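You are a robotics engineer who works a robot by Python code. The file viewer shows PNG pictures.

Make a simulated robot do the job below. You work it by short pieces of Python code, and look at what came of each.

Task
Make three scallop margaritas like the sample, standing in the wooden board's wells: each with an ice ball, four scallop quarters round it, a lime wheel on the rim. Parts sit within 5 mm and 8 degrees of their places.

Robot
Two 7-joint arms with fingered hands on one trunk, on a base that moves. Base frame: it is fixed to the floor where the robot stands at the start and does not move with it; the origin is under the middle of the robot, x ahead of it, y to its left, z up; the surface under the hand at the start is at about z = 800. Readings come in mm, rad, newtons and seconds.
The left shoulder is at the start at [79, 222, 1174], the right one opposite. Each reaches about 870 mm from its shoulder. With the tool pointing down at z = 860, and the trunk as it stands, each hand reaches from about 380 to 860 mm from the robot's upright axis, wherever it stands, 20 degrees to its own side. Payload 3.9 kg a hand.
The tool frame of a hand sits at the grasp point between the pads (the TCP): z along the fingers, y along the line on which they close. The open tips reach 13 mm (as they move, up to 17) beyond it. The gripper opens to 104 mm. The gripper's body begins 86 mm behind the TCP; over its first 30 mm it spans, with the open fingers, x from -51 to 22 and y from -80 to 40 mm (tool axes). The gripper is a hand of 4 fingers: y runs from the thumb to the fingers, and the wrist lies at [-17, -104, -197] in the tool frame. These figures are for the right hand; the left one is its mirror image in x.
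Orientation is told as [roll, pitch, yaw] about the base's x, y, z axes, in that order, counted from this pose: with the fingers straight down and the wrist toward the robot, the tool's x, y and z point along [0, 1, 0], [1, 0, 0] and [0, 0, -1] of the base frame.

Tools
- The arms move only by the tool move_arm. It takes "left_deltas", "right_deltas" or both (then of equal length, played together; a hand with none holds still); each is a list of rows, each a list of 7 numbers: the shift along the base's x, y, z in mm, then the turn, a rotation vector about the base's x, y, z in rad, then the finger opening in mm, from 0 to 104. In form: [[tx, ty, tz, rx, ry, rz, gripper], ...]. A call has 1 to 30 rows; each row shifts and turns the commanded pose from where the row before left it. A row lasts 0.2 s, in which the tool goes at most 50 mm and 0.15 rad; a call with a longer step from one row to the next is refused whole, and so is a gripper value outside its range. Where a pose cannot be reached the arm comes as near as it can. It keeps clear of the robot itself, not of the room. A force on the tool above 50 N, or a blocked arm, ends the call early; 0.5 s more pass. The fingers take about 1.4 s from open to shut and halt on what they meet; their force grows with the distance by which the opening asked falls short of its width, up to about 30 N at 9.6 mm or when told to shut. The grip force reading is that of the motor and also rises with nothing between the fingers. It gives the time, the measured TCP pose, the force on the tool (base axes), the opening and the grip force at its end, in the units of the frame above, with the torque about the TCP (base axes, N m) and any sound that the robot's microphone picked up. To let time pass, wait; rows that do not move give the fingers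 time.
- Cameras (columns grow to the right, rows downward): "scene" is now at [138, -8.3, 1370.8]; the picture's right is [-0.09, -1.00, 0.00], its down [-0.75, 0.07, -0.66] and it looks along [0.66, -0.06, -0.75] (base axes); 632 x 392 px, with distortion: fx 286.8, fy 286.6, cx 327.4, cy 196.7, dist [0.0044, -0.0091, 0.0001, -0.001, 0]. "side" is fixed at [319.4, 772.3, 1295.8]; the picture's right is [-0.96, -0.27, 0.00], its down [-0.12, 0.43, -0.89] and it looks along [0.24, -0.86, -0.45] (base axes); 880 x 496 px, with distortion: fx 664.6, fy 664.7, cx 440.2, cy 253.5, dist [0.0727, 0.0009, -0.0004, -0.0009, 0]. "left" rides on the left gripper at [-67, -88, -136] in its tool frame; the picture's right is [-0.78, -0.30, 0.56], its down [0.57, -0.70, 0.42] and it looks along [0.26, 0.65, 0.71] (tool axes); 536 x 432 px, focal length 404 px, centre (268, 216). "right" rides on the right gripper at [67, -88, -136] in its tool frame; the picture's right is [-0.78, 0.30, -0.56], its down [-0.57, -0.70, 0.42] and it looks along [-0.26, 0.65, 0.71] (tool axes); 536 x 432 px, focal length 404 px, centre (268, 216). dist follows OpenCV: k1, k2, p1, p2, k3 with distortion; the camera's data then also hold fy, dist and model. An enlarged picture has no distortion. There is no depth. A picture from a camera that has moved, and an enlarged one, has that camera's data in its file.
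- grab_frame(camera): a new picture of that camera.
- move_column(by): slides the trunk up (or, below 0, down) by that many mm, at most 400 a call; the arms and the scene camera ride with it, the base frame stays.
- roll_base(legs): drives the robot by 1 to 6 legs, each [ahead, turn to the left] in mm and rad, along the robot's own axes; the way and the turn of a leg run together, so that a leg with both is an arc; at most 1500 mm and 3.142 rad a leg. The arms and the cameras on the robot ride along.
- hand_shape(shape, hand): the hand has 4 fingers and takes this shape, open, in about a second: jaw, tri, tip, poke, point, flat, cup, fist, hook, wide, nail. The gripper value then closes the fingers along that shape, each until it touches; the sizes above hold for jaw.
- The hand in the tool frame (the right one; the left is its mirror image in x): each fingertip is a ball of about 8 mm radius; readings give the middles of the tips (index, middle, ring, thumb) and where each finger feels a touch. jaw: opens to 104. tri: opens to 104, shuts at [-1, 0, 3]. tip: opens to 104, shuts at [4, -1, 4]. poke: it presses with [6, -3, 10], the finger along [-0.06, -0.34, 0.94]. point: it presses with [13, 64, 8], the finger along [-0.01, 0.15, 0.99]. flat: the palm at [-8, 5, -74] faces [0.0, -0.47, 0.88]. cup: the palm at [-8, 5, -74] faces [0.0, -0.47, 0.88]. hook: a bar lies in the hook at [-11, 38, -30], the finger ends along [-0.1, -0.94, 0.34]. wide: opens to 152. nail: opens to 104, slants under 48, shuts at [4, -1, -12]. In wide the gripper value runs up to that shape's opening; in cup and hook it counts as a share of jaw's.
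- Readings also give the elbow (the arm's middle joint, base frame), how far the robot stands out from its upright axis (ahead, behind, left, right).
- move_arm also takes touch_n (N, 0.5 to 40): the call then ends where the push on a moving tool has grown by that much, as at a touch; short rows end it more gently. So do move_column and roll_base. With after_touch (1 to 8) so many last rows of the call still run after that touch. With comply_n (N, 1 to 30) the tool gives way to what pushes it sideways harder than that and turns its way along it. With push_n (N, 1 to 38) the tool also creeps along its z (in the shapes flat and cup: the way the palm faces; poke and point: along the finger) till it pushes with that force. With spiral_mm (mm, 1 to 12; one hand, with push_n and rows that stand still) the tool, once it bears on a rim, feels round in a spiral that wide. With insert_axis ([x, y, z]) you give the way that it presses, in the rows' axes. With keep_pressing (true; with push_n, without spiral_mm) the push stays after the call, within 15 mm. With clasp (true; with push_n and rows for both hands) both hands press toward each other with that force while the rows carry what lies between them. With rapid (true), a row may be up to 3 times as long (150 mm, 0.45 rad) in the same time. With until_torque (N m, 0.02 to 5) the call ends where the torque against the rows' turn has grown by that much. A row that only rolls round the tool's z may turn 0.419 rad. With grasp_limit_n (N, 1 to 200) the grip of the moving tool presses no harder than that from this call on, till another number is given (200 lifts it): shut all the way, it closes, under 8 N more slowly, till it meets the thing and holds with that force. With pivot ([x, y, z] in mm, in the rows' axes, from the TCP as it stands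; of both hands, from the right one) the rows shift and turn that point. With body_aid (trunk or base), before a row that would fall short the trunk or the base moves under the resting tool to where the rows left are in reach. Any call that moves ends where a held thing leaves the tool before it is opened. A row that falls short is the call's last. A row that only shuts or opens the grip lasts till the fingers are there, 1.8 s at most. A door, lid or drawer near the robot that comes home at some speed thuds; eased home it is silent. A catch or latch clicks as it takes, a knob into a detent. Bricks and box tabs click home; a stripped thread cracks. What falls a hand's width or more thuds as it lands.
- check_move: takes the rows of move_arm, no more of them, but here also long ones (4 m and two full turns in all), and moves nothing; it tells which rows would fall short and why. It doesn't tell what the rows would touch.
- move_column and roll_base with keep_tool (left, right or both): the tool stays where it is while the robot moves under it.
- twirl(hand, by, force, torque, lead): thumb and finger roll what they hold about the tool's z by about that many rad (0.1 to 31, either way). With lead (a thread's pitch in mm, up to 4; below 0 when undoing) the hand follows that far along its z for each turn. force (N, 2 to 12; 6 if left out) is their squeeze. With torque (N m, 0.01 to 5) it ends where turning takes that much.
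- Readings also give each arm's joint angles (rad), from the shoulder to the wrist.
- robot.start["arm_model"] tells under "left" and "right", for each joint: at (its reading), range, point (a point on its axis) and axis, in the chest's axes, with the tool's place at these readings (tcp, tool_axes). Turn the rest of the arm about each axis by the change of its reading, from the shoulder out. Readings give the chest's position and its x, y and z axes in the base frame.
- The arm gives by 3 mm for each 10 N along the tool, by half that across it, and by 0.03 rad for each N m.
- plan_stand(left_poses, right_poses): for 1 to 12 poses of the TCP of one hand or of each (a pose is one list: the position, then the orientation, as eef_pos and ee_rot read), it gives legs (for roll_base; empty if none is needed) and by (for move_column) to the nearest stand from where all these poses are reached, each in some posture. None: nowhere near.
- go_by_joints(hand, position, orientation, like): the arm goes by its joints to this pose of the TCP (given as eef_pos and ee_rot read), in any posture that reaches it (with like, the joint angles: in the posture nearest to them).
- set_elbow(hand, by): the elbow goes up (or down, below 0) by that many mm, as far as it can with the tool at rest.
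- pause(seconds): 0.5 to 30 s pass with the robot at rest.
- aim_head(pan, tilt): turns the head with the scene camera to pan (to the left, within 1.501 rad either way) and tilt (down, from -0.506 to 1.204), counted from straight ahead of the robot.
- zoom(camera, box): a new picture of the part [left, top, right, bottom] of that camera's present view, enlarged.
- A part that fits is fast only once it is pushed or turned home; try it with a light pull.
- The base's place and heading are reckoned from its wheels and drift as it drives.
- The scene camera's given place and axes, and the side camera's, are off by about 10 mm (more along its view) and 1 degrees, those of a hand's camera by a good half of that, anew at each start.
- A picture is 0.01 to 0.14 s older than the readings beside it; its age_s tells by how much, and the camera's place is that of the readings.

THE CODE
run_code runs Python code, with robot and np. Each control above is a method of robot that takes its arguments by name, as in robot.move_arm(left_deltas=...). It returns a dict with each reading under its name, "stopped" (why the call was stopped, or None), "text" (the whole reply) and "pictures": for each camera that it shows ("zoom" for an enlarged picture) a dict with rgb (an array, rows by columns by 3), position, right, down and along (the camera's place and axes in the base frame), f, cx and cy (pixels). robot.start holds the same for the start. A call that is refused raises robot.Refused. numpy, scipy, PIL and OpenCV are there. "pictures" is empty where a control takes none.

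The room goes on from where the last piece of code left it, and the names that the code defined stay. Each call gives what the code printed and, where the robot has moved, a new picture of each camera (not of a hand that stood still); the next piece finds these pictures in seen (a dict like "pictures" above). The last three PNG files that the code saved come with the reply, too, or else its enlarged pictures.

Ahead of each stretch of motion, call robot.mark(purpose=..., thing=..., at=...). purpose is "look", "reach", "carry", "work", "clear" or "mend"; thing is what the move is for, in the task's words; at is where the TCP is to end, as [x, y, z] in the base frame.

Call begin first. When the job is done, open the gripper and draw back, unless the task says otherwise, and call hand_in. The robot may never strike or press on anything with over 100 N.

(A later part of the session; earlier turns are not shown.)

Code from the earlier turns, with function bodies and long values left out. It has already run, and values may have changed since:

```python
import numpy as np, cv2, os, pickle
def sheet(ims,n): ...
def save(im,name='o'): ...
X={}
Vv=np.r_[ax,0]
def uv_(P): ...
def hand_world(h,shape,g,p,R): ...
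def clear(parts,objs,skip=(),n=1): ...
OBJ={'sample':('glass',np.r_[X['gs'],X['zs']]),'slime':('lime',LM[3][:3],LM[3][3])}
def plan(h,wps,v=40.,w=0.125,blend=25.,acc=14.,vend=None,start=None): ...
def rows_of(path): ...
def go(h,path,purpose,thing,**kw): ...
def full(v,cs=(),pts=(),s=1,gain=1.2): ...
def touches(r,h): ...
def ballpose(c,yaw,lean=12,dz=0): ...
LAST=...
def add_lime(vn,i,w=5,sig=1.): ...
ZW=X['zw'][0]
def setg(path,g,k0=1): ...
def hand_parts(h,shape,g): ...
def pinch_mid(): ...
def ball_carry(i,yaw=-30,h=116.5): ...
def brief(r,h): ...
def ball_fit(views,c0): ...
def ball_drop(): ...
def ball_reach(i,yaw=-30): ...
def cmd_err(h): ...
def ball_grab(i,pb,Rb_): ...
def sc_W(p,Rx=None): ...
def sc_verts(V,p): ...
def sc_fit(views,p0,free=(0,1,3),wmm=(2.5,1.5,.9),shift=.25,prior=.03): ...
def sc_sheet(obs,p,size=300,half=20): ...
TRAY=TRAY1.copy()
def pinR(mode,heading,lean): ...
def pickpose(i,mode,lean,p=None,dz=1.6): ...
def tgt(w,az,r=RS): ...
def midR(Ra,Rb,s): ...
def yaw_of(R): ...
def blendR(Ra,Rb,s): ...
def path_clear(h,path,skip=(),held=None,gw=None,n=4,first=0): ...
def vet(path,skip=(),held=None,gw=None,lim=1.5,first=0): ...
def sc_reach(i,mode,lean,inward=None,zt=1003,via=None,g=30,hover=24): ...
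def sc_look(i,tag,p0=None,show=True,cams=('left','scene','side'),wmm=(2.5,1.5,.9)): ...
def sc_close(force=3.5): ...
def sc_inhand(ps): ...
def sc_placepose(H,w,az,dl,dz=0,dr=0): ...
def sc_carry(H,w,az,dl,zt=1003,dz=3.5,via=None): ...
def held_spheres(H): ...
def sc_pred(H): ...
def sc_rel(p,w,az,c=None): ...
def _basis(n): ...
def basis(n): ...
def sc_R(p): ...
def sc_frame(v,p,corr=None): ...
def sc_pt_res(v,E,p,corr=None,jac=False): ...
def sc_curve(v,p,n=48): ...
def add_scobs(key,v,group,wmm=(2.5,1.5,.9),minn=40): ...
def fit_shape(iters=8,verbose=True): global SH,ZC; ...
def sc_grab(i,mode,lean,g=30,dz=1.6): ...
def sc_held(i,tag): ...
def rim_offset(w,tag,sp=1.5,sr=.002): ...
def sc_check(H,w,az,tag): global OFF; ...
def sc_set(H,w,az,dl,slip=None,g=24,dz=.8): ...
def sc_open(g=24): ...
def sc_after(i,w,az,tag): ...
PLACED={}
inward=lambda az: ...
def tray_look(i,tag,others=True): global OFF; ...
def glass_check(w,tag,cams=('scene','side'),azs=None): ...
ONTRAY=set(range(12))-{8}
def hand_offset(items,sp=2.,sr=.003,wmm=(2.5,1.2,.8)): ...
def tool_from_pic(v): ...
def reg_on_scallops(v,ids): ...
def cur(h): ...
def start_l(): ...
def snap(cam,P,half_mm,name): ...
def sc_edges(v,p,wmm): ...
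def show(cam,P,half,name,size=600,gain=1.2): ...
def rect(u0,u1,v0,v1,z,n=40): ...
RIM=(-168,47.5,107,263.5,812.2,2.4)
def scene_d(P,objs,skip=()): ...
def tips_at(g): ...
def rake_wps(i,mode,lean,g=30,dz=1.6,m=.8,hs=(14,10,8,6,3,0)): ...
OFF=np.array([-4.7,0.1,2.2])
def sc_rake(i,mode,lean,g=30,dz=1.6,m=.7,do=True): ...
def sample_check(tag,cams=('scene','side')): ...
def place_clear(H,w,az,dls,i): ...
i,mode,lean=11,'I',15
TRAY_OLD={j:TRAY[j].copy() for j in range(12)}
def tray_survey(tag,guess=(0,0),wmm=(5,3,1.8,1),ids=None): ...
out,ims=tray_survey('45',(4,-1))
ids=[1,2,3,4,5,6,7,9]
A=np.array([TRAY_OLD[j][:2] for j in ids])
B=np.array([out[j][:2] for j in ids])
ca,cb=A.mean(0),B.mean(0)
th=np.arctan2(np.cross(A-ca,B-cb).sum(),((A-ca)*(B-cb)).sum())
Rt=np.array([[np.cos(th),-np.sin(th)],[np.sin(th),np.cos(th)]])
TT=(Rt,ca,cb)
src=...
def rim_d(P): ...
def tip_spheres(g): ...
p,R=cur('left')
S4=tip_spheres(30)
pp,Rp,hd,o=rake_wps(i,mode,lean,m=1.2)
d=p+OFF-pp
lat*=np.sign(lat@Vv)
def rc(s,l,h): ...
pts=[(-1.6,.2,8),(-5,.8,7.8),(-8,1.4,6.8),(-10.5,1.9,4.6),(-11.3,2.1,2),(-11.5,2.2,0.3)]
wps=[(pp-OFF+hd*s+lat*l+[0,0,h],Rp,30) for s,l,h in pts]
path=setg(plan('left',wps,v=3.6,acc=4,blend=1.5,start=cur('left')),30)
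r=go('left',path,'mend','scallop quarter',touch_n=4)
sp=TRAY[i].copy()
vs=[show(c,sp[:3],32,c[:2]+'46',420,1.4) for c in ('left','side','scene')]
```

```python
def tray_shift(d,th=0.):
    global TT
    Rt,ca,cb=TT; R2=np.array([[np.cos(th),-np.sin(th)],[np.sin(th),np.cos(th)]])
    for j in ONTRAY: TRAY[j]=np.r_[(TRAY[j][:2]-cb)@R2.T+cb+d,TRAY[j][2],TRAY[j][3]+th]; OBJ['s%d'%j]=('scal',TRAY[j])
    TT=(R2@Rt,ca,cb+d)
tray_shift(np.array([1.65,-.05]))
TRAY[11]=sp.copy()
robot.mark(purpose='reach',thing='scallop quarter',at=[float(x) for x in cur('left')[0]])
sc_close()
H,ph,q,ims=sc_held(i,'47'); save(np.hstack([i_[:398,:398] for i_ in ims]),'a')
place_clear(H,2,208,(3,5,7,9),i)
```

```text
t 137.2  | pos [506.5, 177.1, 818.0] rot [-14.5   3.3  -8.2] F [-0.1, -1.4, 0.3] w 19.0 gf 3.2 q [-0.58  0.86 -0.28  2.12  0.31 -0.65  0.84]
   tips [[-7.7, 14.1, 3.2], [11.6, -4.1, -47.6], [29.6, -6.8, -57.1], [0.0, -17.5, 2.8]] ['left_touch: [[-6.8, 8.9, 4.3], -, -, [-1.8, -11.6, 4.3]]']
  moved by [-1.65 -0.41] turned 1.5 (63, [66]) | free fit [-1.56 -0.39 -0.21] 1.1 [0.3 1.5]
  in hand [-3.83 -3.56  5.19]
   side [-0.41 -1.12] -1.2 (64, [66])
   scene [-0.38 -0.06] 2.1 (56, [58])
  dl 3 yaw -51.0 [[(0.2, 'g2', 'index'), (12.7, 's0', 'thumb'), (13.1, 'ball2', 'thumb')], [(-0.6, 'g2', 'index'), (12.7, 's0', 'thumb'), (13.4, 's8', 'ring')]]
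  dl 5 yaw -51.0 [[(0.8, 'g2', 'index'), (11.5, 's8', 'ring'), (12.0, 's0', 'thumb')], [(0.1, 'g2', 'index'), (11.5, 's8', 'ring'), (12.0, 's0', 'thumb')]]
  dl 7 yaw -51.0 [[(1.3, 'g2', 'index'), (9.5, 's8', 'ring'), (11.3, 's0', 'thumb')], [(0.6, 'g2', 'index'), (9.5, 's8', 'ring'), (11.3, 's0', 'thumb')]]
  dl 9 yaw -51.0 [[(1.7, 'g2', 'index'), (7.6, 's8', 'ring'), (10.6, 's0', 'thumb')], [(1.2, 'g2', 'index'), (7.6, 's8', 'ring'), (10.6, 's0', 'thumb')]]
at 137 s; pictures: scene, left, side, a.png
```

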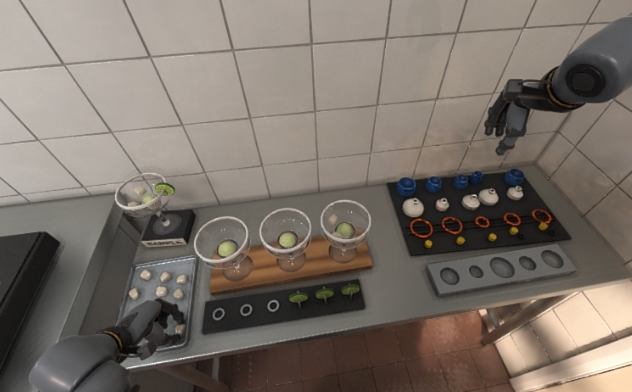

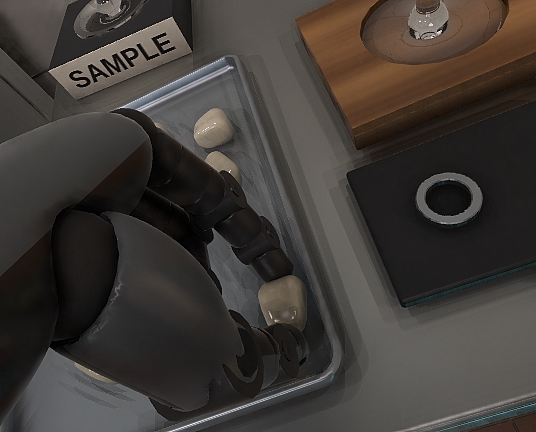

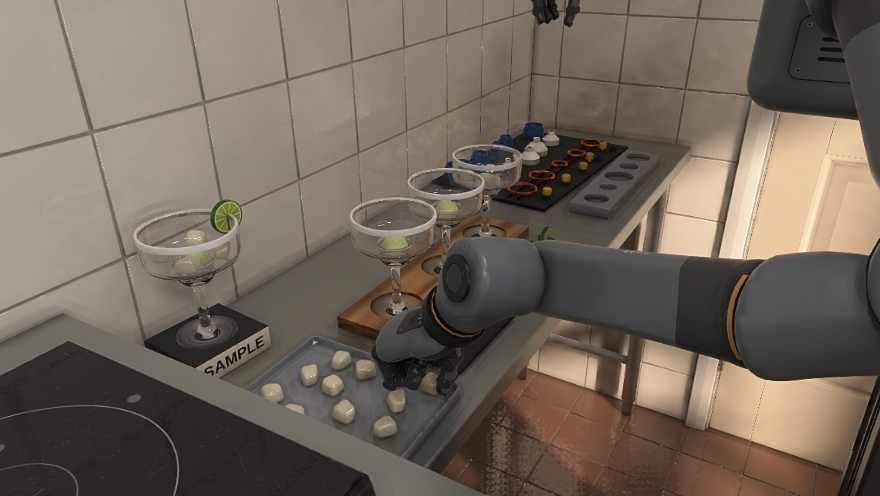

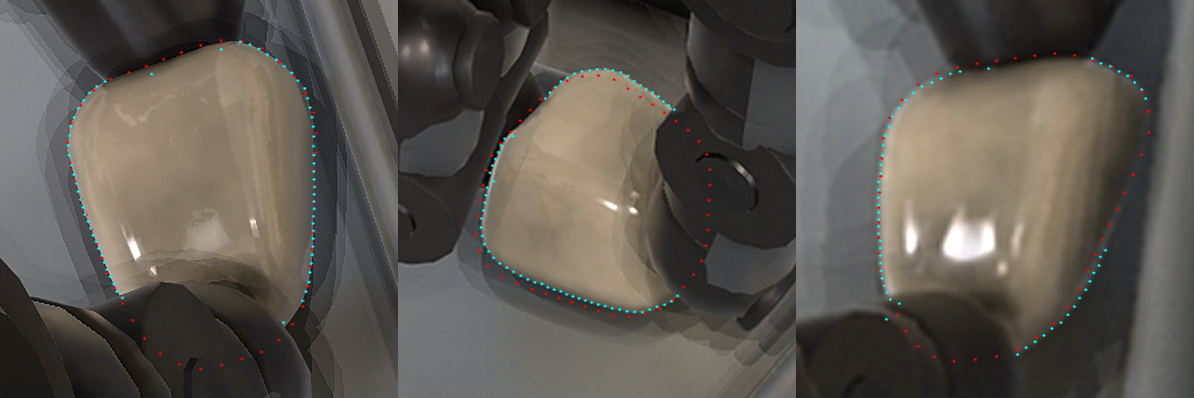

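```python
dl=9; w,az=2,208
ONTRAY.discard(11)
def carry(i,H,w,az,dl,vias=(None,),**kw):
    for via in vias:
        path=sc_carry(H,w,az,dl,via=via,**kw)
        try: vet(path,['s%d'%i,'tray','table','rim'],held_spheres(H),gw=17); break
        except AssertionError: print('no',via)
    else: raise RuntimeError('no path')
    go('left',path,'carry','scallop quarter')
carry(i,H,w,az,dl,[None,(525,170),(545,165)])
pt,slip,q=sc_check(H,w,az,'48')
```

```text
rows 20 [(2.4, 'g2', 'index', 19), (2.8, 'g2', 'held', 19), (7.8, 'ball2', 'held', 19), (10.0, 's8', 'ring', 19), (12.0, 's0', 'thumb', 19)] left hand would fall short: row 12, 13, 14, 15, 16, 17, 18, 19, 20 (row 12: joint 1, 2 at its end (1 is at the shoulder); short by 35.0 mm and 0.07 rad; another posture of the arm reaches the last pose; with body_aid the robot looks for a place from which the rows are in reach)
no None
  rows 20 [(2.4, 'g2', 'index', 19), (2.8, 'g2', 'held', 19), (7.8, 'ball2', 'held', 19), (10.0, 's8', 'ring', 19), (12.0, 's0', 'thumb', 19)] every row is in reach
t 142.8  | pos [508.8, -255.6, 935.2] rot [-23.4   5.2 -51.3] F [0.7, 0.0, 0.6] w 14.2 gf 4.2 q [ 0.46  0.23 -0.75  1.74  0.62 -1.21  0.51]
   miss [-0.2 -0.5  0.1] [0.  0.1 0.1]
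  hand offset from rim [-0.23 -0.07  0.51] 59 70
  slip [-0.29 -0.29 -0.67] [-2.9 -4.1  5.1] (64, [74])
  predicted: radial 33.0 tangential 0.3 h 119.0 heading err 0.1 roll [ 9.1 -0.1]
at 143 s; pictures: scene, left, side, a.png
```

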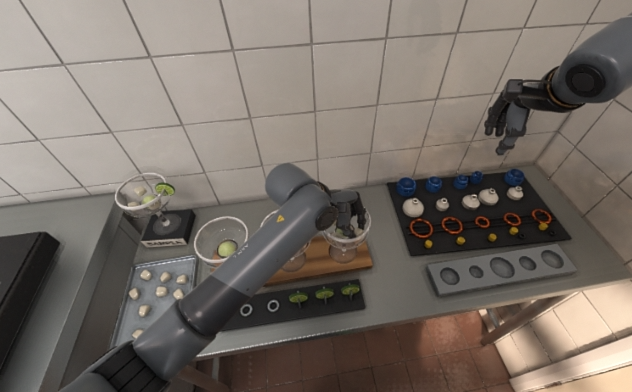

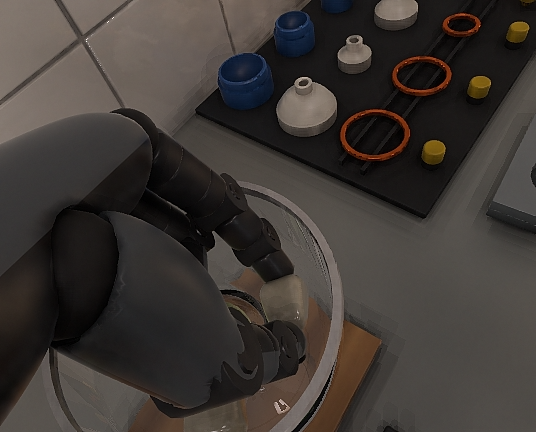

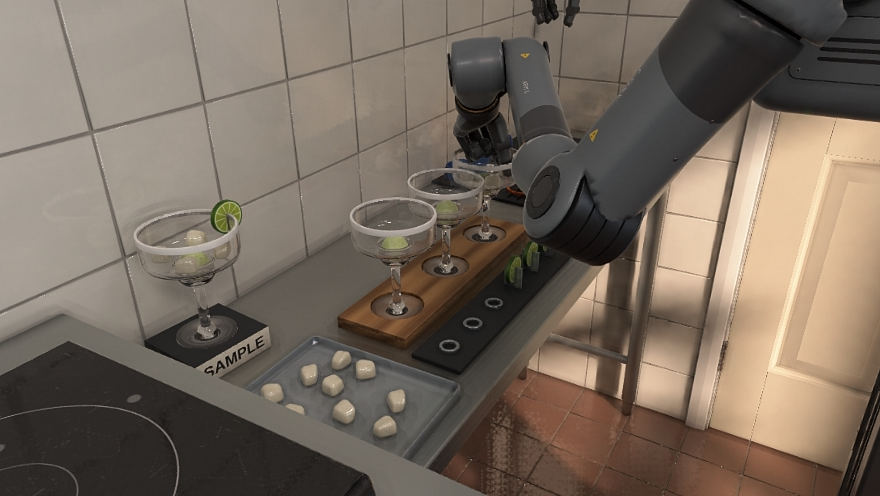

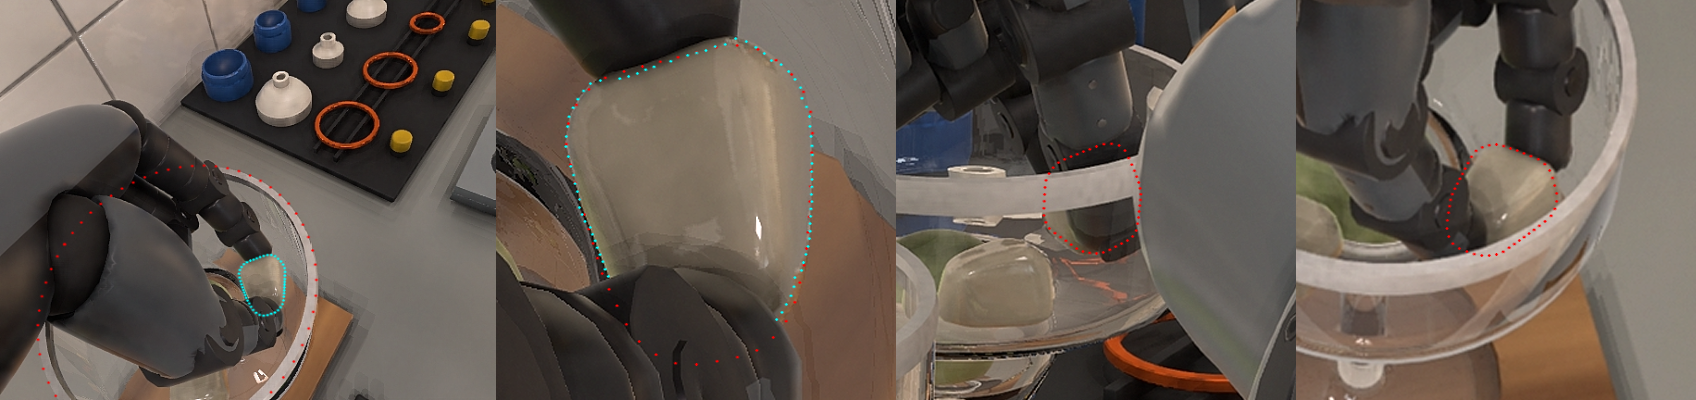

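```python
def finish(i,H,w,az,dl,slip,tag,dz=.5):
    pt=sc_set(H,w,az,dl,slip[:3]*.7,dz=dz)
    F=np.array(LAST['left_force']); assert np.abs(F).max()<4 and abs(pt[2]-ZW-115.3)<1.8,(F,pt)
    sc_open(); ims=sc_after(i,w,az,tag)
    v=snap('left',np.r_[X['g%db'%w],ZW+120],70,'le%sw'%tag); v['rd']=LAST
    save(sheet([cv2.resize(ims[0],(432,432)),full(v,[sc_curve(v,p-np.r_[OFF,0]) for (ww,a),p in PLACED.items() if ww==w],gain=1.5)],2),'a')
finish(i,H,w,az,dl,slip,'49')
```

```text
last step [ 0.65  0.73 -3.11]
t 143.5  | pos [508.1, -255.1, 932.5] rot [-23.4   5.2 -51.3] F [-0.4, 1.1, 0.9] w 14.2 gf 3.2 q [ 0.46  0.23 -0.75  1.73  0.61 -1.2   0.51]
  at release: radial 32.3 tangential -0.3 h 115.0 heading err 0.1
t 144.8  | pos [508.2, -255.9, 932.1] rot [-23.3   5.3 -51.5] F [0.0, 0.3, 0.3] w 23.5 gf 0.1 q [ 0.46  0.23 -0.75  1.73  0.61 -1.2   0.51]
   tips [[-8.2, 18.9, 5.4], [10.9, -4.2, -46.5], [29.4, -6.6, -55.4], [-0.3, -20.6, 2.8]] []
  placed: radial 32.7 tangential -0.0 h 114.5 heading err -1.1 (78, [88])
at 145 s; pictures: scene, left, side, a.png
```

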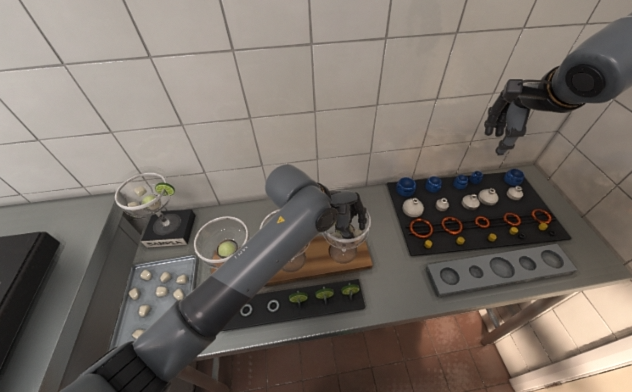

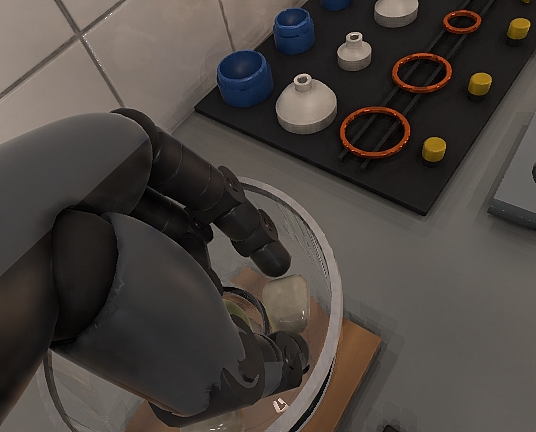

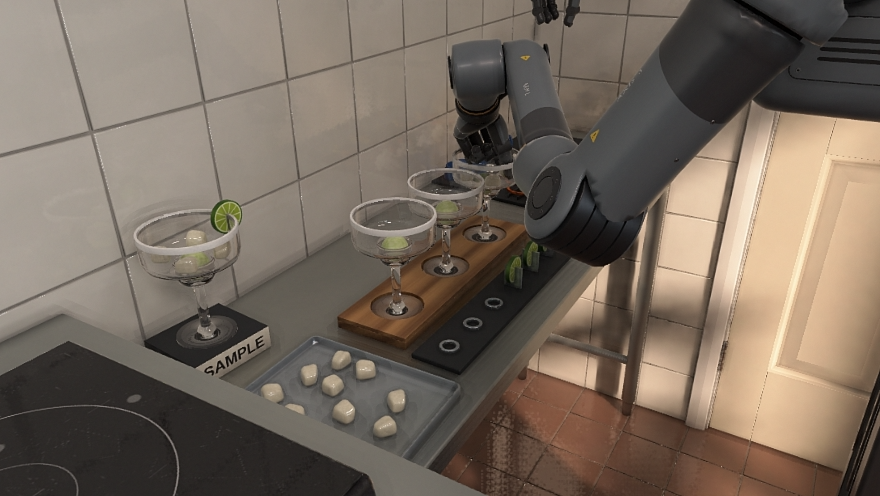

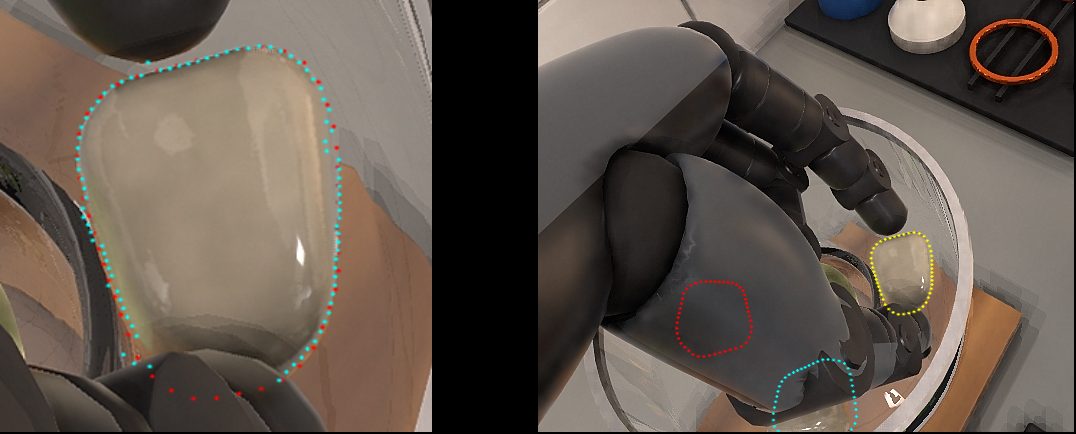

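```python
o_,ims=tray_survey('49',wmm=(3,1.8,1))
for j,m_,l_ in [(5,'I',15),(9,'O',18),(1,'I',10),(10,'I',15),(6,'I',1),(2,'I',10),(7,'I',15),(3,'I',15),(4,'O',18)]:
    pp,Rp=pickpose(j,m_,l_); S4=tip_spheres(30); print(j,'rim',(rim_d(pp+S4[:,:3]@Rp.T)-S4[:,3]).min().round(1),clear(hand_world('left','tip',30,pp,Rp),OBJ,['s%d'%j,'tray','table','rim'],3))
```

```text
1 [0.1 0. ] -0.8 (197, [100, 100]) [('side', [-0.2, 0.0], -0.9), ('scene', [0.2, 0.1], 0.1)]
2 [ 0.7 -0.3] 0.9 (190, [100, 93]) [('side', [0.6, -0.4], -0.2), ('scene', [0.8, -0.3], 1.4)]
3 [-0.  -0.2] -0.4 (199, [100, 100]) [('side', [-0.3, -0.1], -0.2), ('scene', [0.2, -0.1], -0.9)]
4 [0.6 0. ] 1.1 (200, [100, 100]) [('side', [0.4, -0.1], 1.1), ('scene', [0.8, 0.1], 1.2)]
5 [0.3 0.6] 0.7 (174, [74, 100]) [('side', [0.2, 0.6], -1.3), ('scene', [0.5, 0.6], 0.5)]
6 [0.3 0.5] -0.4 (100, [100]) [('scene', [0.3, 0.5], -0.4)]
7 [ 0.4 -0.8] -0.3 (174, [89, 87]) [('side', [0.3, -1.1], -0.6), ('scene', [0.6, -0.6], -0.2)]
9 [-0.1 -0.4] 1.0 (156, [94, 62]) [('side', [-0.2, -0.7], 1.0), ('scene', [0.1, -0.2], 1.3)]
10 [ 0.4 -1.6] 0.2 (99, [100]) [('side', [0.4, -1.6], 0.1)]
5 rim 5.1 [(6.2, 's3', 'thumb'), (14.8, 's6', 'ring'), (19.9, 'counter', 'ring')]
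9 rim 18.9 [(4.7, 's10', 'thumb'), (12.6, 'g0', 'cam'), (20.8, 's7', 'index')]
1 rim -6.0 [(6.8, 's4', 'thumb'), (6.9, 's3', 'thumb'), (21.5, 's2', 'thumb')]
10 rim 21.3 [(5.3, 's9', 'thumb'), (15.1, 's7', 'ring'), (20.3, 's2', 'index')]
6 rim -0.3 [(7.4, 'counter', 'ring'), (9.0, 's7', 'thumb'), (18.6, 's5', 'index')]
2 rim 2.7 [(2.9, 's4', 'index'), (4.9, 's1', 'index'), (14.2, 'g0', 'cam')]
7 rim 40.5 [(6.6, 's9', 'thumb'), (11.3, 's4', 'index'), (14.4, 's6', 'index')]
3 rim 18.8 [(3.1, 's4', 'thumb'), (17.8, 's5', 'ring'), (19.8, 's1', 'index')]
4 rim 34.2 [(-3.2, 's2', 'index'), (12.1, 's1', 'index'), (16.1, 's6', 'thumb')]
at 145 s; pictures: 519_zoom.png, 520_zoom.png, 521_zoom.png
```

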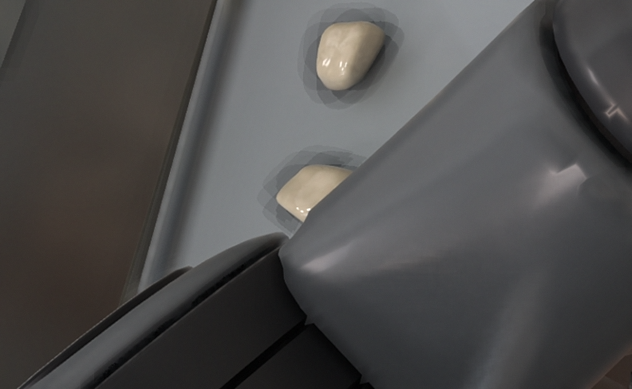

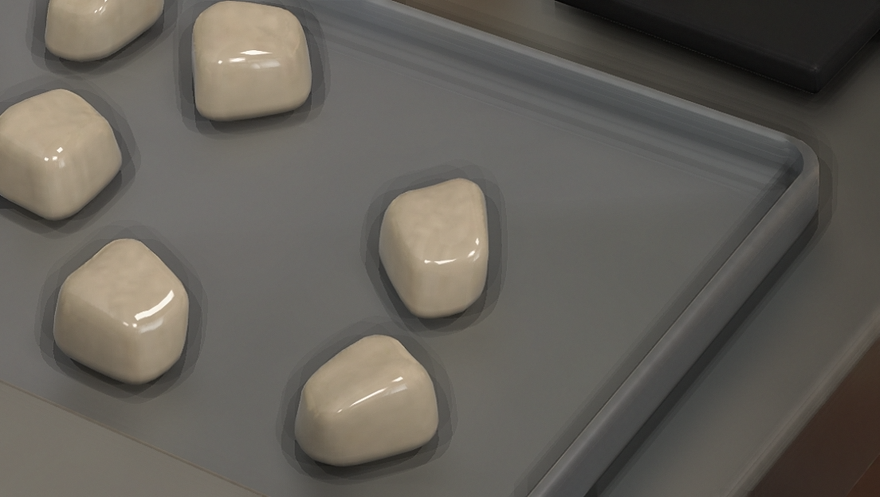

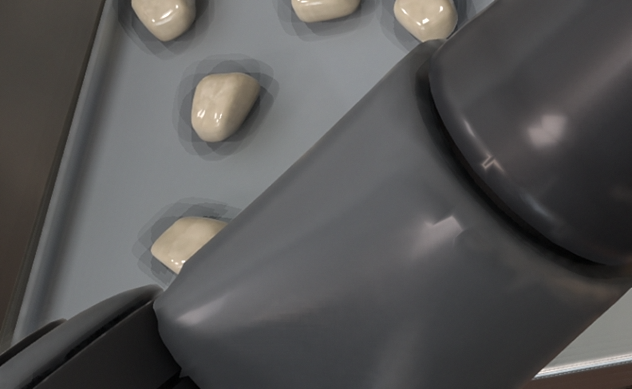

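```python
for j,p_ in o_.items():
    wgt=.5 if j==10 else .7
    TRAY[j]=TRAY[j]+(p_-TRAY[j])*np.array([wgt,wgt,0,.4]); OBJ['s%d'%j]=('scal',TRAY[j])
def reach_to(i,mode,lean,prev,prev_az,vias=(None,),**kw):
    for via in vias:
        path=sc_reach(i,mode,lean,inward(prev_az),via=via,**kw)
        try: vet(path,['s%d'%prev]); break
        except AssertionError: print('no',via)
    else: raise RuntimeError('no path')
    go('left',path,'reach','scallop quarter')
def pick(i,mode,lean,tag,g=30,dz=1.6):
    pp,Rp=pickpose(i,mode,lean,None,dz); S4=tip_spheres(g); rd=(rim_d(pp+S4[:,:3]@Rp.T)-S4[:,3]).min(); assert rd>.8,rd
    sc_grab(i,mode,lean,g,dz); F=np.array(LAST['left_force']); assert np.abs(F).max()<2.8,F
    sc_close(); H,ph,q,ims=sc_held(i,tag); save(np.hstack([i_[:398,:398] for i_ in ims]),'b'); ONTRAY.discard(i); return H
i,mode,lean=5,'I',15
reach_to(i,mode,lean,11,208,[None,(650,200)])
ok,ims=tray_look(i,'50'); print(ok); save(sheet(ims,5),'a')
```

```text
rows 20 [(2.8, 'g2', 'index', 0), (9.3, 's8', 'ring', 0), (10.2, 's0', 'thumb', 0), (14.0, 'ball2', 'thumb', 0), (14.9, 's5', 'thumb', 19)] every row is in reach
t 149.2  | pos [669.9, 241.3, 843.6] rot [-14.7   3.5  53.1] F [0.1, 1.3, -0.7] w 27.3 gf 0.0 q [-0.1   0.4  -0.1   1.72 -0.16 -1.25  1.54]
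   miss [-0.2 -0.6 -0.1] [ 0.  -0.1 -0. ]
  hand offset [-0.85  2.58  0.82] sd [0.2  0.45 1.06] [([0.0, -0.0], 1.1, 82)]
True
at 149 s; pictures: scene, left, side, a.png
```

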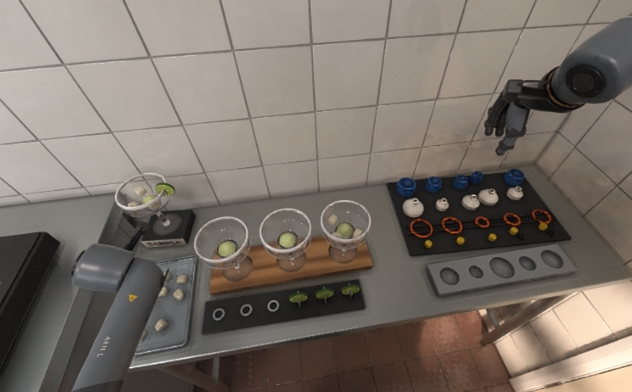

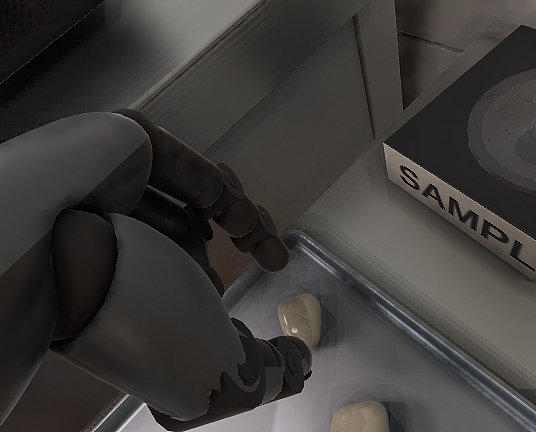

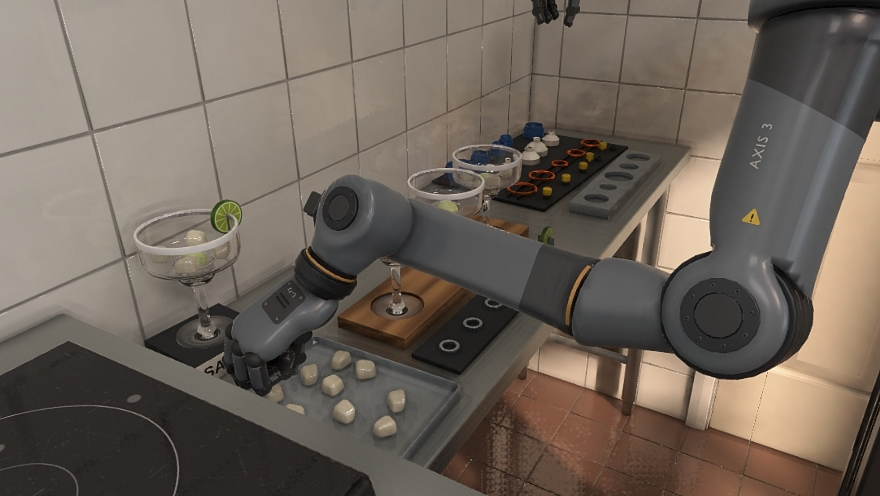

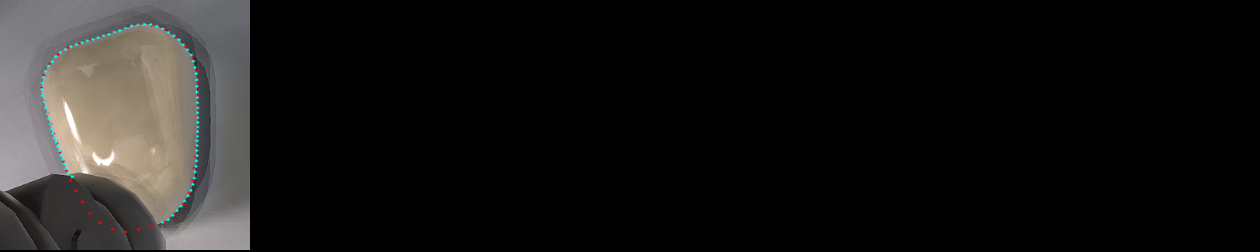

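```python
H=pick(i,mode,lean,'51')
place_clear(H,2,298,(5,7,9),i)
ims2=glass_check(2,'51'); save(sheet(ims2,2),'c')
```

```text
t 150.5  | pos [671.2, 239.0, 818.0] rot [-14.7   3.3  53.1] F [0.3, 0.9, 0.9] w 27.3 gf 0.1 q [-0.09  0.4  -0.13  1.65 -0.18 -1.19  1.58]
   miss [ 0.2  0.  -0.1] [ 0.1 -0.3 -0. ]
  pinch offset along, across, up [-0.18  0.12  1.54]
t 151.6  | pos [670.9, 238.8, 817.9] rot [-14.7   3.3  53.1] F [-0.5, 0.6, 0.0] w 16.7 gf 3.8 q [-0.09  0.4  -0.13  1.65 -0.18 -1.19  1.58]
   tips [[-8.6, 13.9, 4.1], [11.3, -3.8, -49.8], [30.7, -6.7, -58.3], [1.5, -17.7, 2.6]] ['left_touch: [[-7.2, 9.3, 4.9], -, -, [-1.8, -12.1, 4.2]]']
  moved by [-0.42  0.03] turned 0.7 (64, [67]) | free fit [-0.39  0.04  0.17] 0.1 [1.8 2.3]
  in hand [-1.62 -2.43  5.12]
  dl 5 yaw 40.0 [[(0.6, 'g2', 'index'), (10.6, 's8', 'ring'), (12.0, 's0', 'ring')], [(-0.1, 'g2', 'index'), (10.6, 's8', 'ring'), (12.0, 's0', 'ring')]]
  dl 7 yaw 40.0 [[(1.3, 'g2', 'index'), (9.6, 's8', 'ring'), (10.1, 's0', 'ring')], [(0.5, 'g2', 'index'), (9.6, 's8', 'ring'), (10.1, 's0', 'ring')]]
  dl 9 yaw 39.0 [[(1.9, 'g2', 'index'), (8.2, 's0', 'ring'), (8.8, 's8', 'ring')], [(1.1, 'g2', 'index'), (8.2, 's0', 'ring'), (8.8, 's8', 'ring')]]
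  glass 2 shift [ 0.05 -0.2 ] 370 375
   az 28 radial 33.9 tangential 0.4 h 114.5 heading err 6.4 (79, [100])
   az 118 radial 34.0 tangential -0.7 h 114.5 heading err 3.1 (52, [78])
   az 208 radial 34.6 tangential 1.0 h 114.5 heading err 0.4 (59, [78])
at 152 s; pictures: scene, left, side, b.png, c.png
```

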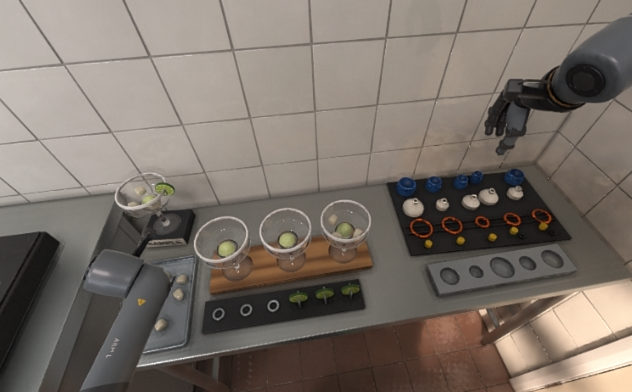

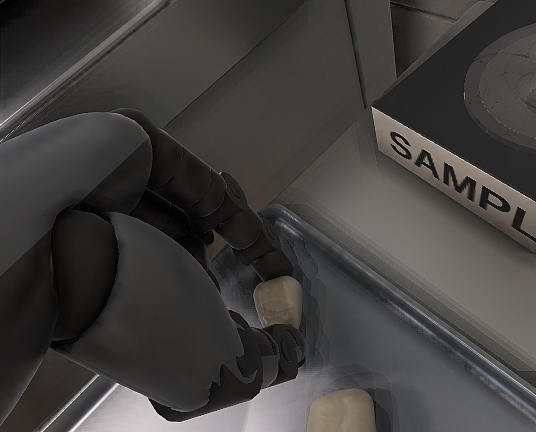

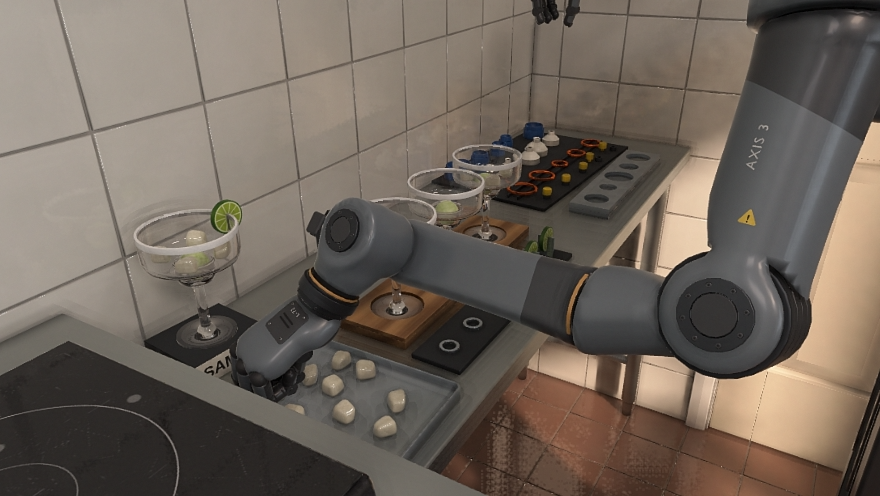

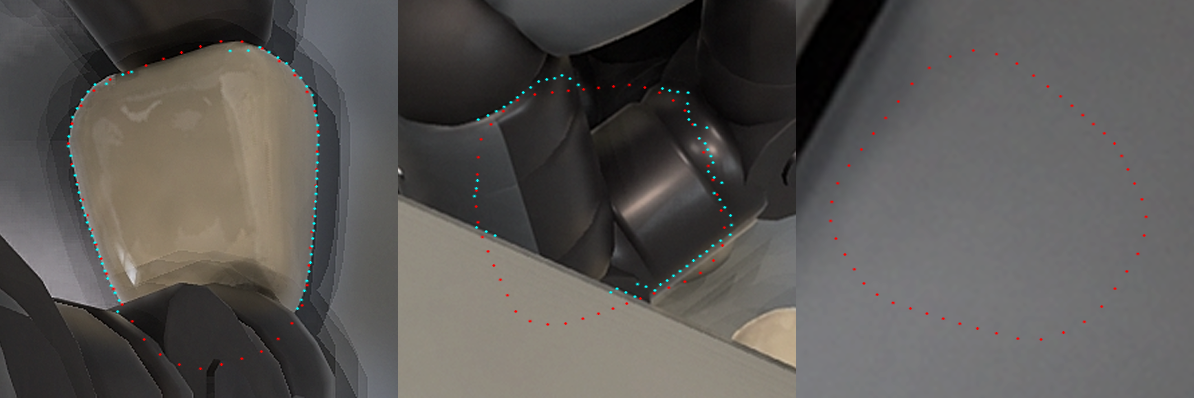

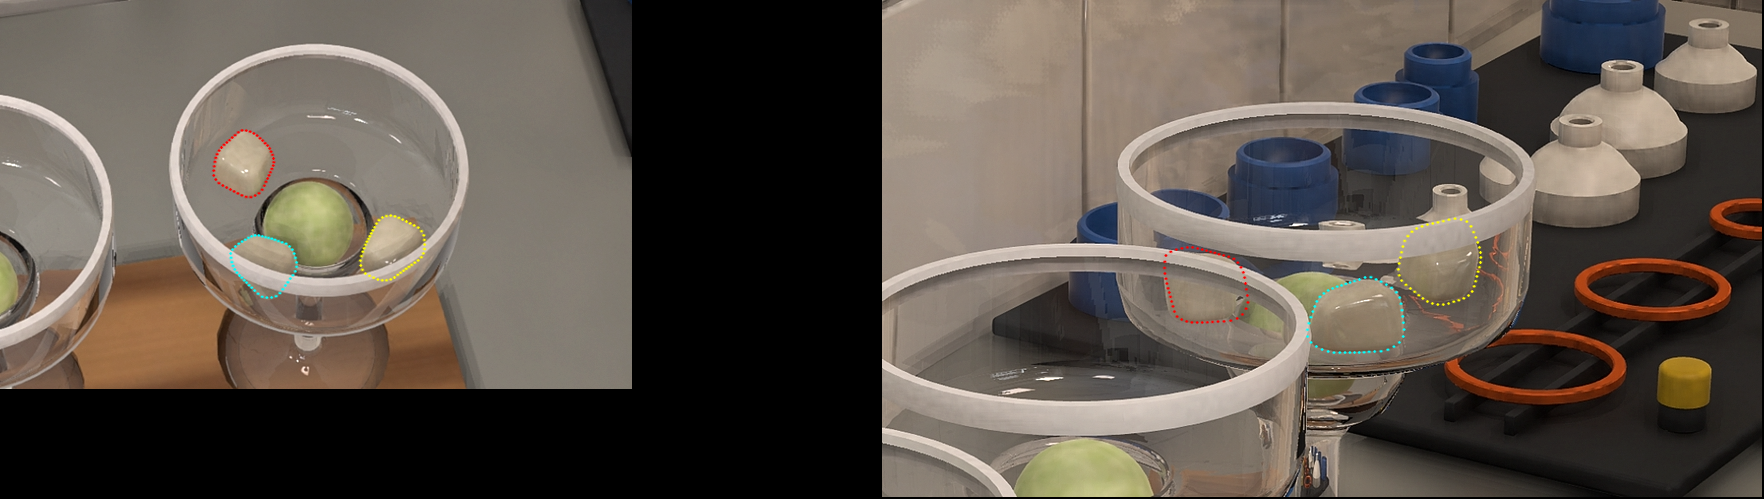

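```python
dl=9; w,az=2,298
carry(i,H,w,az,dl,[None,(650,215)])
pt,slip,q=sc_check(H,w,az,'52')
```

```text
rows 22 [(2.4, 'g2', 'index', 21), (2.8, 'g2', 'held', 21), (7.8, 'ball2', 'held', 21), (9.7, 's3', 'thumb', 0), (10.5, 's0', 'ring', 21)] every row is in reach
t 156.5  | pos [543.8, -265.3, 935.2] rot [-23.3   5.5  39.5] F [0.6, 0.1, -0.6] w 15.9 gf 3.4 q [ 0.6  -0.01 -1.05  1.45 -0.16 -1.75  2.28]
   miss [-0.1  0.2 -0.4] [0.1 0.3 0. ]
  hand offset from rim [-0.5   0.72 -1.2 ] 50 59
  slip [-0.5  -0.83  0.58] [-1.7 -4.1  5.6] (66, [73])
  predicted: radial 29.5 tangential 0.5 h 118.8 heading err 0.0 roll [ 8.8 -0.2]
at 156 s; pictures: scene, left, side, a.png
```

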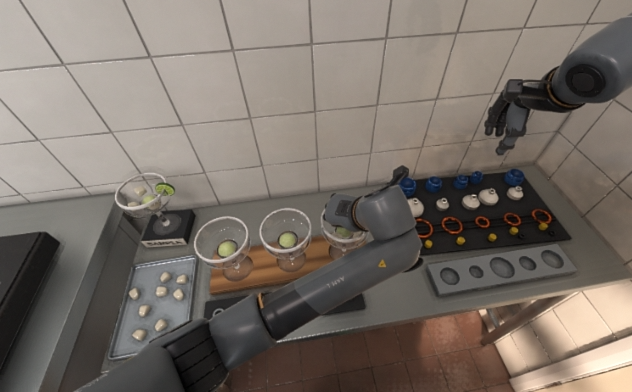

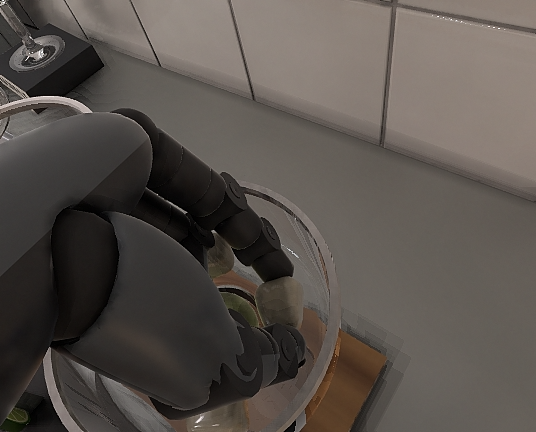

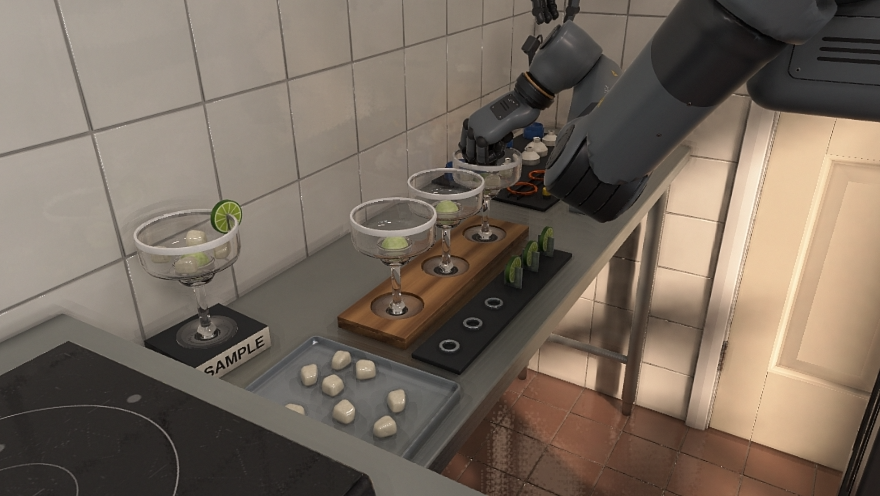

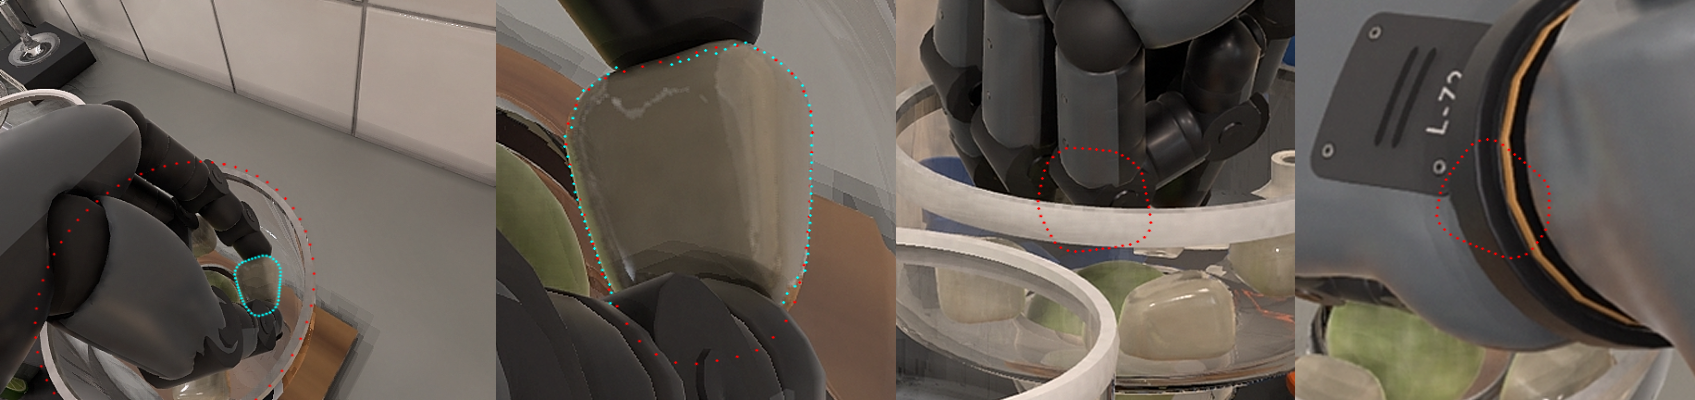

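```python
OFF=np.array([-0.5,0.8,-0.9])
pe=sc_pred(H); pe[:3]+=OFF; print(sc_rel(pe,w,az))
finish(i,H,w,az,dl,slip,'53',dz=.8)
```

```text
radial 31.2 tangential -0.1 h 117.1 heading err 0.0
  last step [ 0.92 -0.38 -1.84]
t 157.3  | pos [545.3, -265.6, 934.1] rot [-23.3   5.5  39.5] F [-0.5, 0.2, 0.0] w 15.9 gf 3.9 q [ 0.6  -0.02 -1.05  1.44 -0.16 -1.74  2.28]
  at release: radial 32.3 tangential -0.2 h 115.5 heading err 0.0
t 158.6  | pos [545.3, -265.7, 934.2] rot [-23.3   5.5  39.5] F [-0.3, 0.2, -0.4] w 23.5 gf 0.1 q [ 0.6  -0.02 -1.05  1.44 -0.16 -1.74  2.28]
   tips [[-7.7, 18.9, 3.2], [11.4, -4.3, -47.6], [30.1, -6.8, -55.4], [-0.2, -20.6, 2.8]] []
  placed: radial 34.7 tangential -0.4 h 114.5 heading err -0.2 (62, [83])
at 159 s; pictures: scene, left, side, a.png
```

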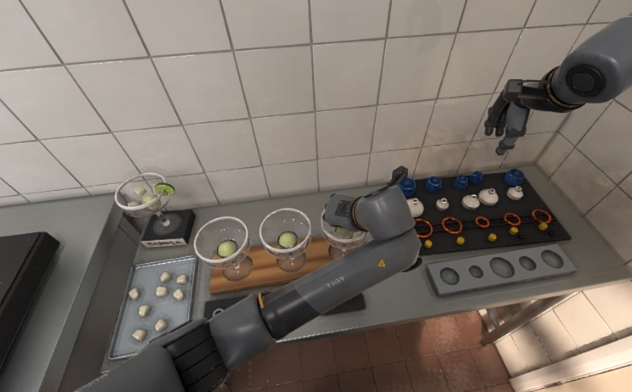

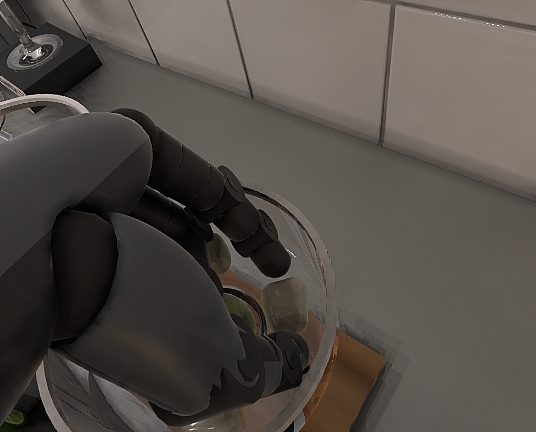

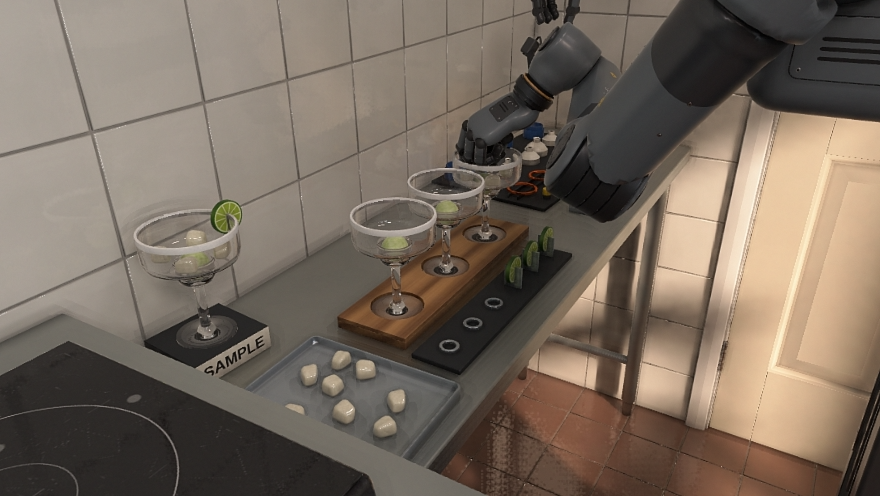

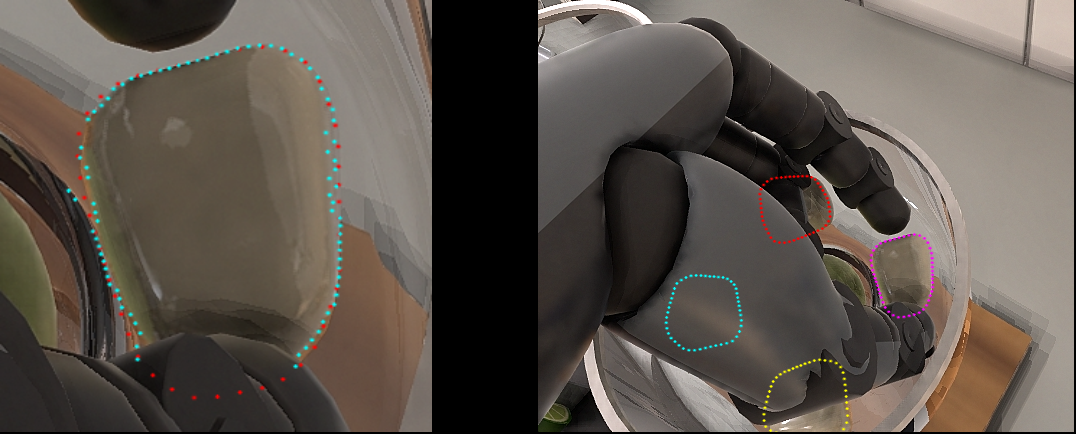

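```python
i,mode,lean=9,'O',18
reach_to(i,mode,lean,5,298,[None,(545,235),(565,225)])
ok,ims=tray_look(i,'54'); print(ok); save(sheet(ims,5),'a')
ims2=glass_check(2,'54'); save(sheet(ims2,2),'c')
```

```text
rows 19 [(0.7, 'g2', 'index', 0), (11.0, 's8', 'ring', 0), (11.3, 's0', 'ring', 0), (12.3, 'g0', 'cam', 18), (13.7, 's9', 'thumb', 18)] every row is in reach
no None
  rows 19 [(0.7, 'g2', 'index', 0), (11.0, 's8', 'ring', 0), (11.3, 's0', 'ring', 0), (12.3, 'g0', 'cam', 18), (13.7, 's9', 'thumb', 18)] every row is in reach
no (545, 235)
  rows 19 [(0.7, 'g2', 'index', 0), (11.0, 's8', 'ring', 0), (11.3, 's0', 'ring', 0), (12.3, 'g0', 'cam', 18), (13.7, 's9', 'thumb', 18)] every row is in reach
no (565, 225)
Traceback (most recent call last):
  File "code117", line 2, in <module>
    reach_to(i,mode,lean,5,298,[None,(545,235),(565,225)])
    ~~~~~~~~^^^^^^^^^^^^^^^^^^^^^^^^^^^^^^^^^^^^^^^^^^^^^^
  File "code113", line 9, in reach_to
    else: raise RuntimeError('no path')
          ^^^^^^^^^^^^^^^^^^^^^^^^^^^^^
RuntimeError: no path
at 159 s; pictures: scene, side
```

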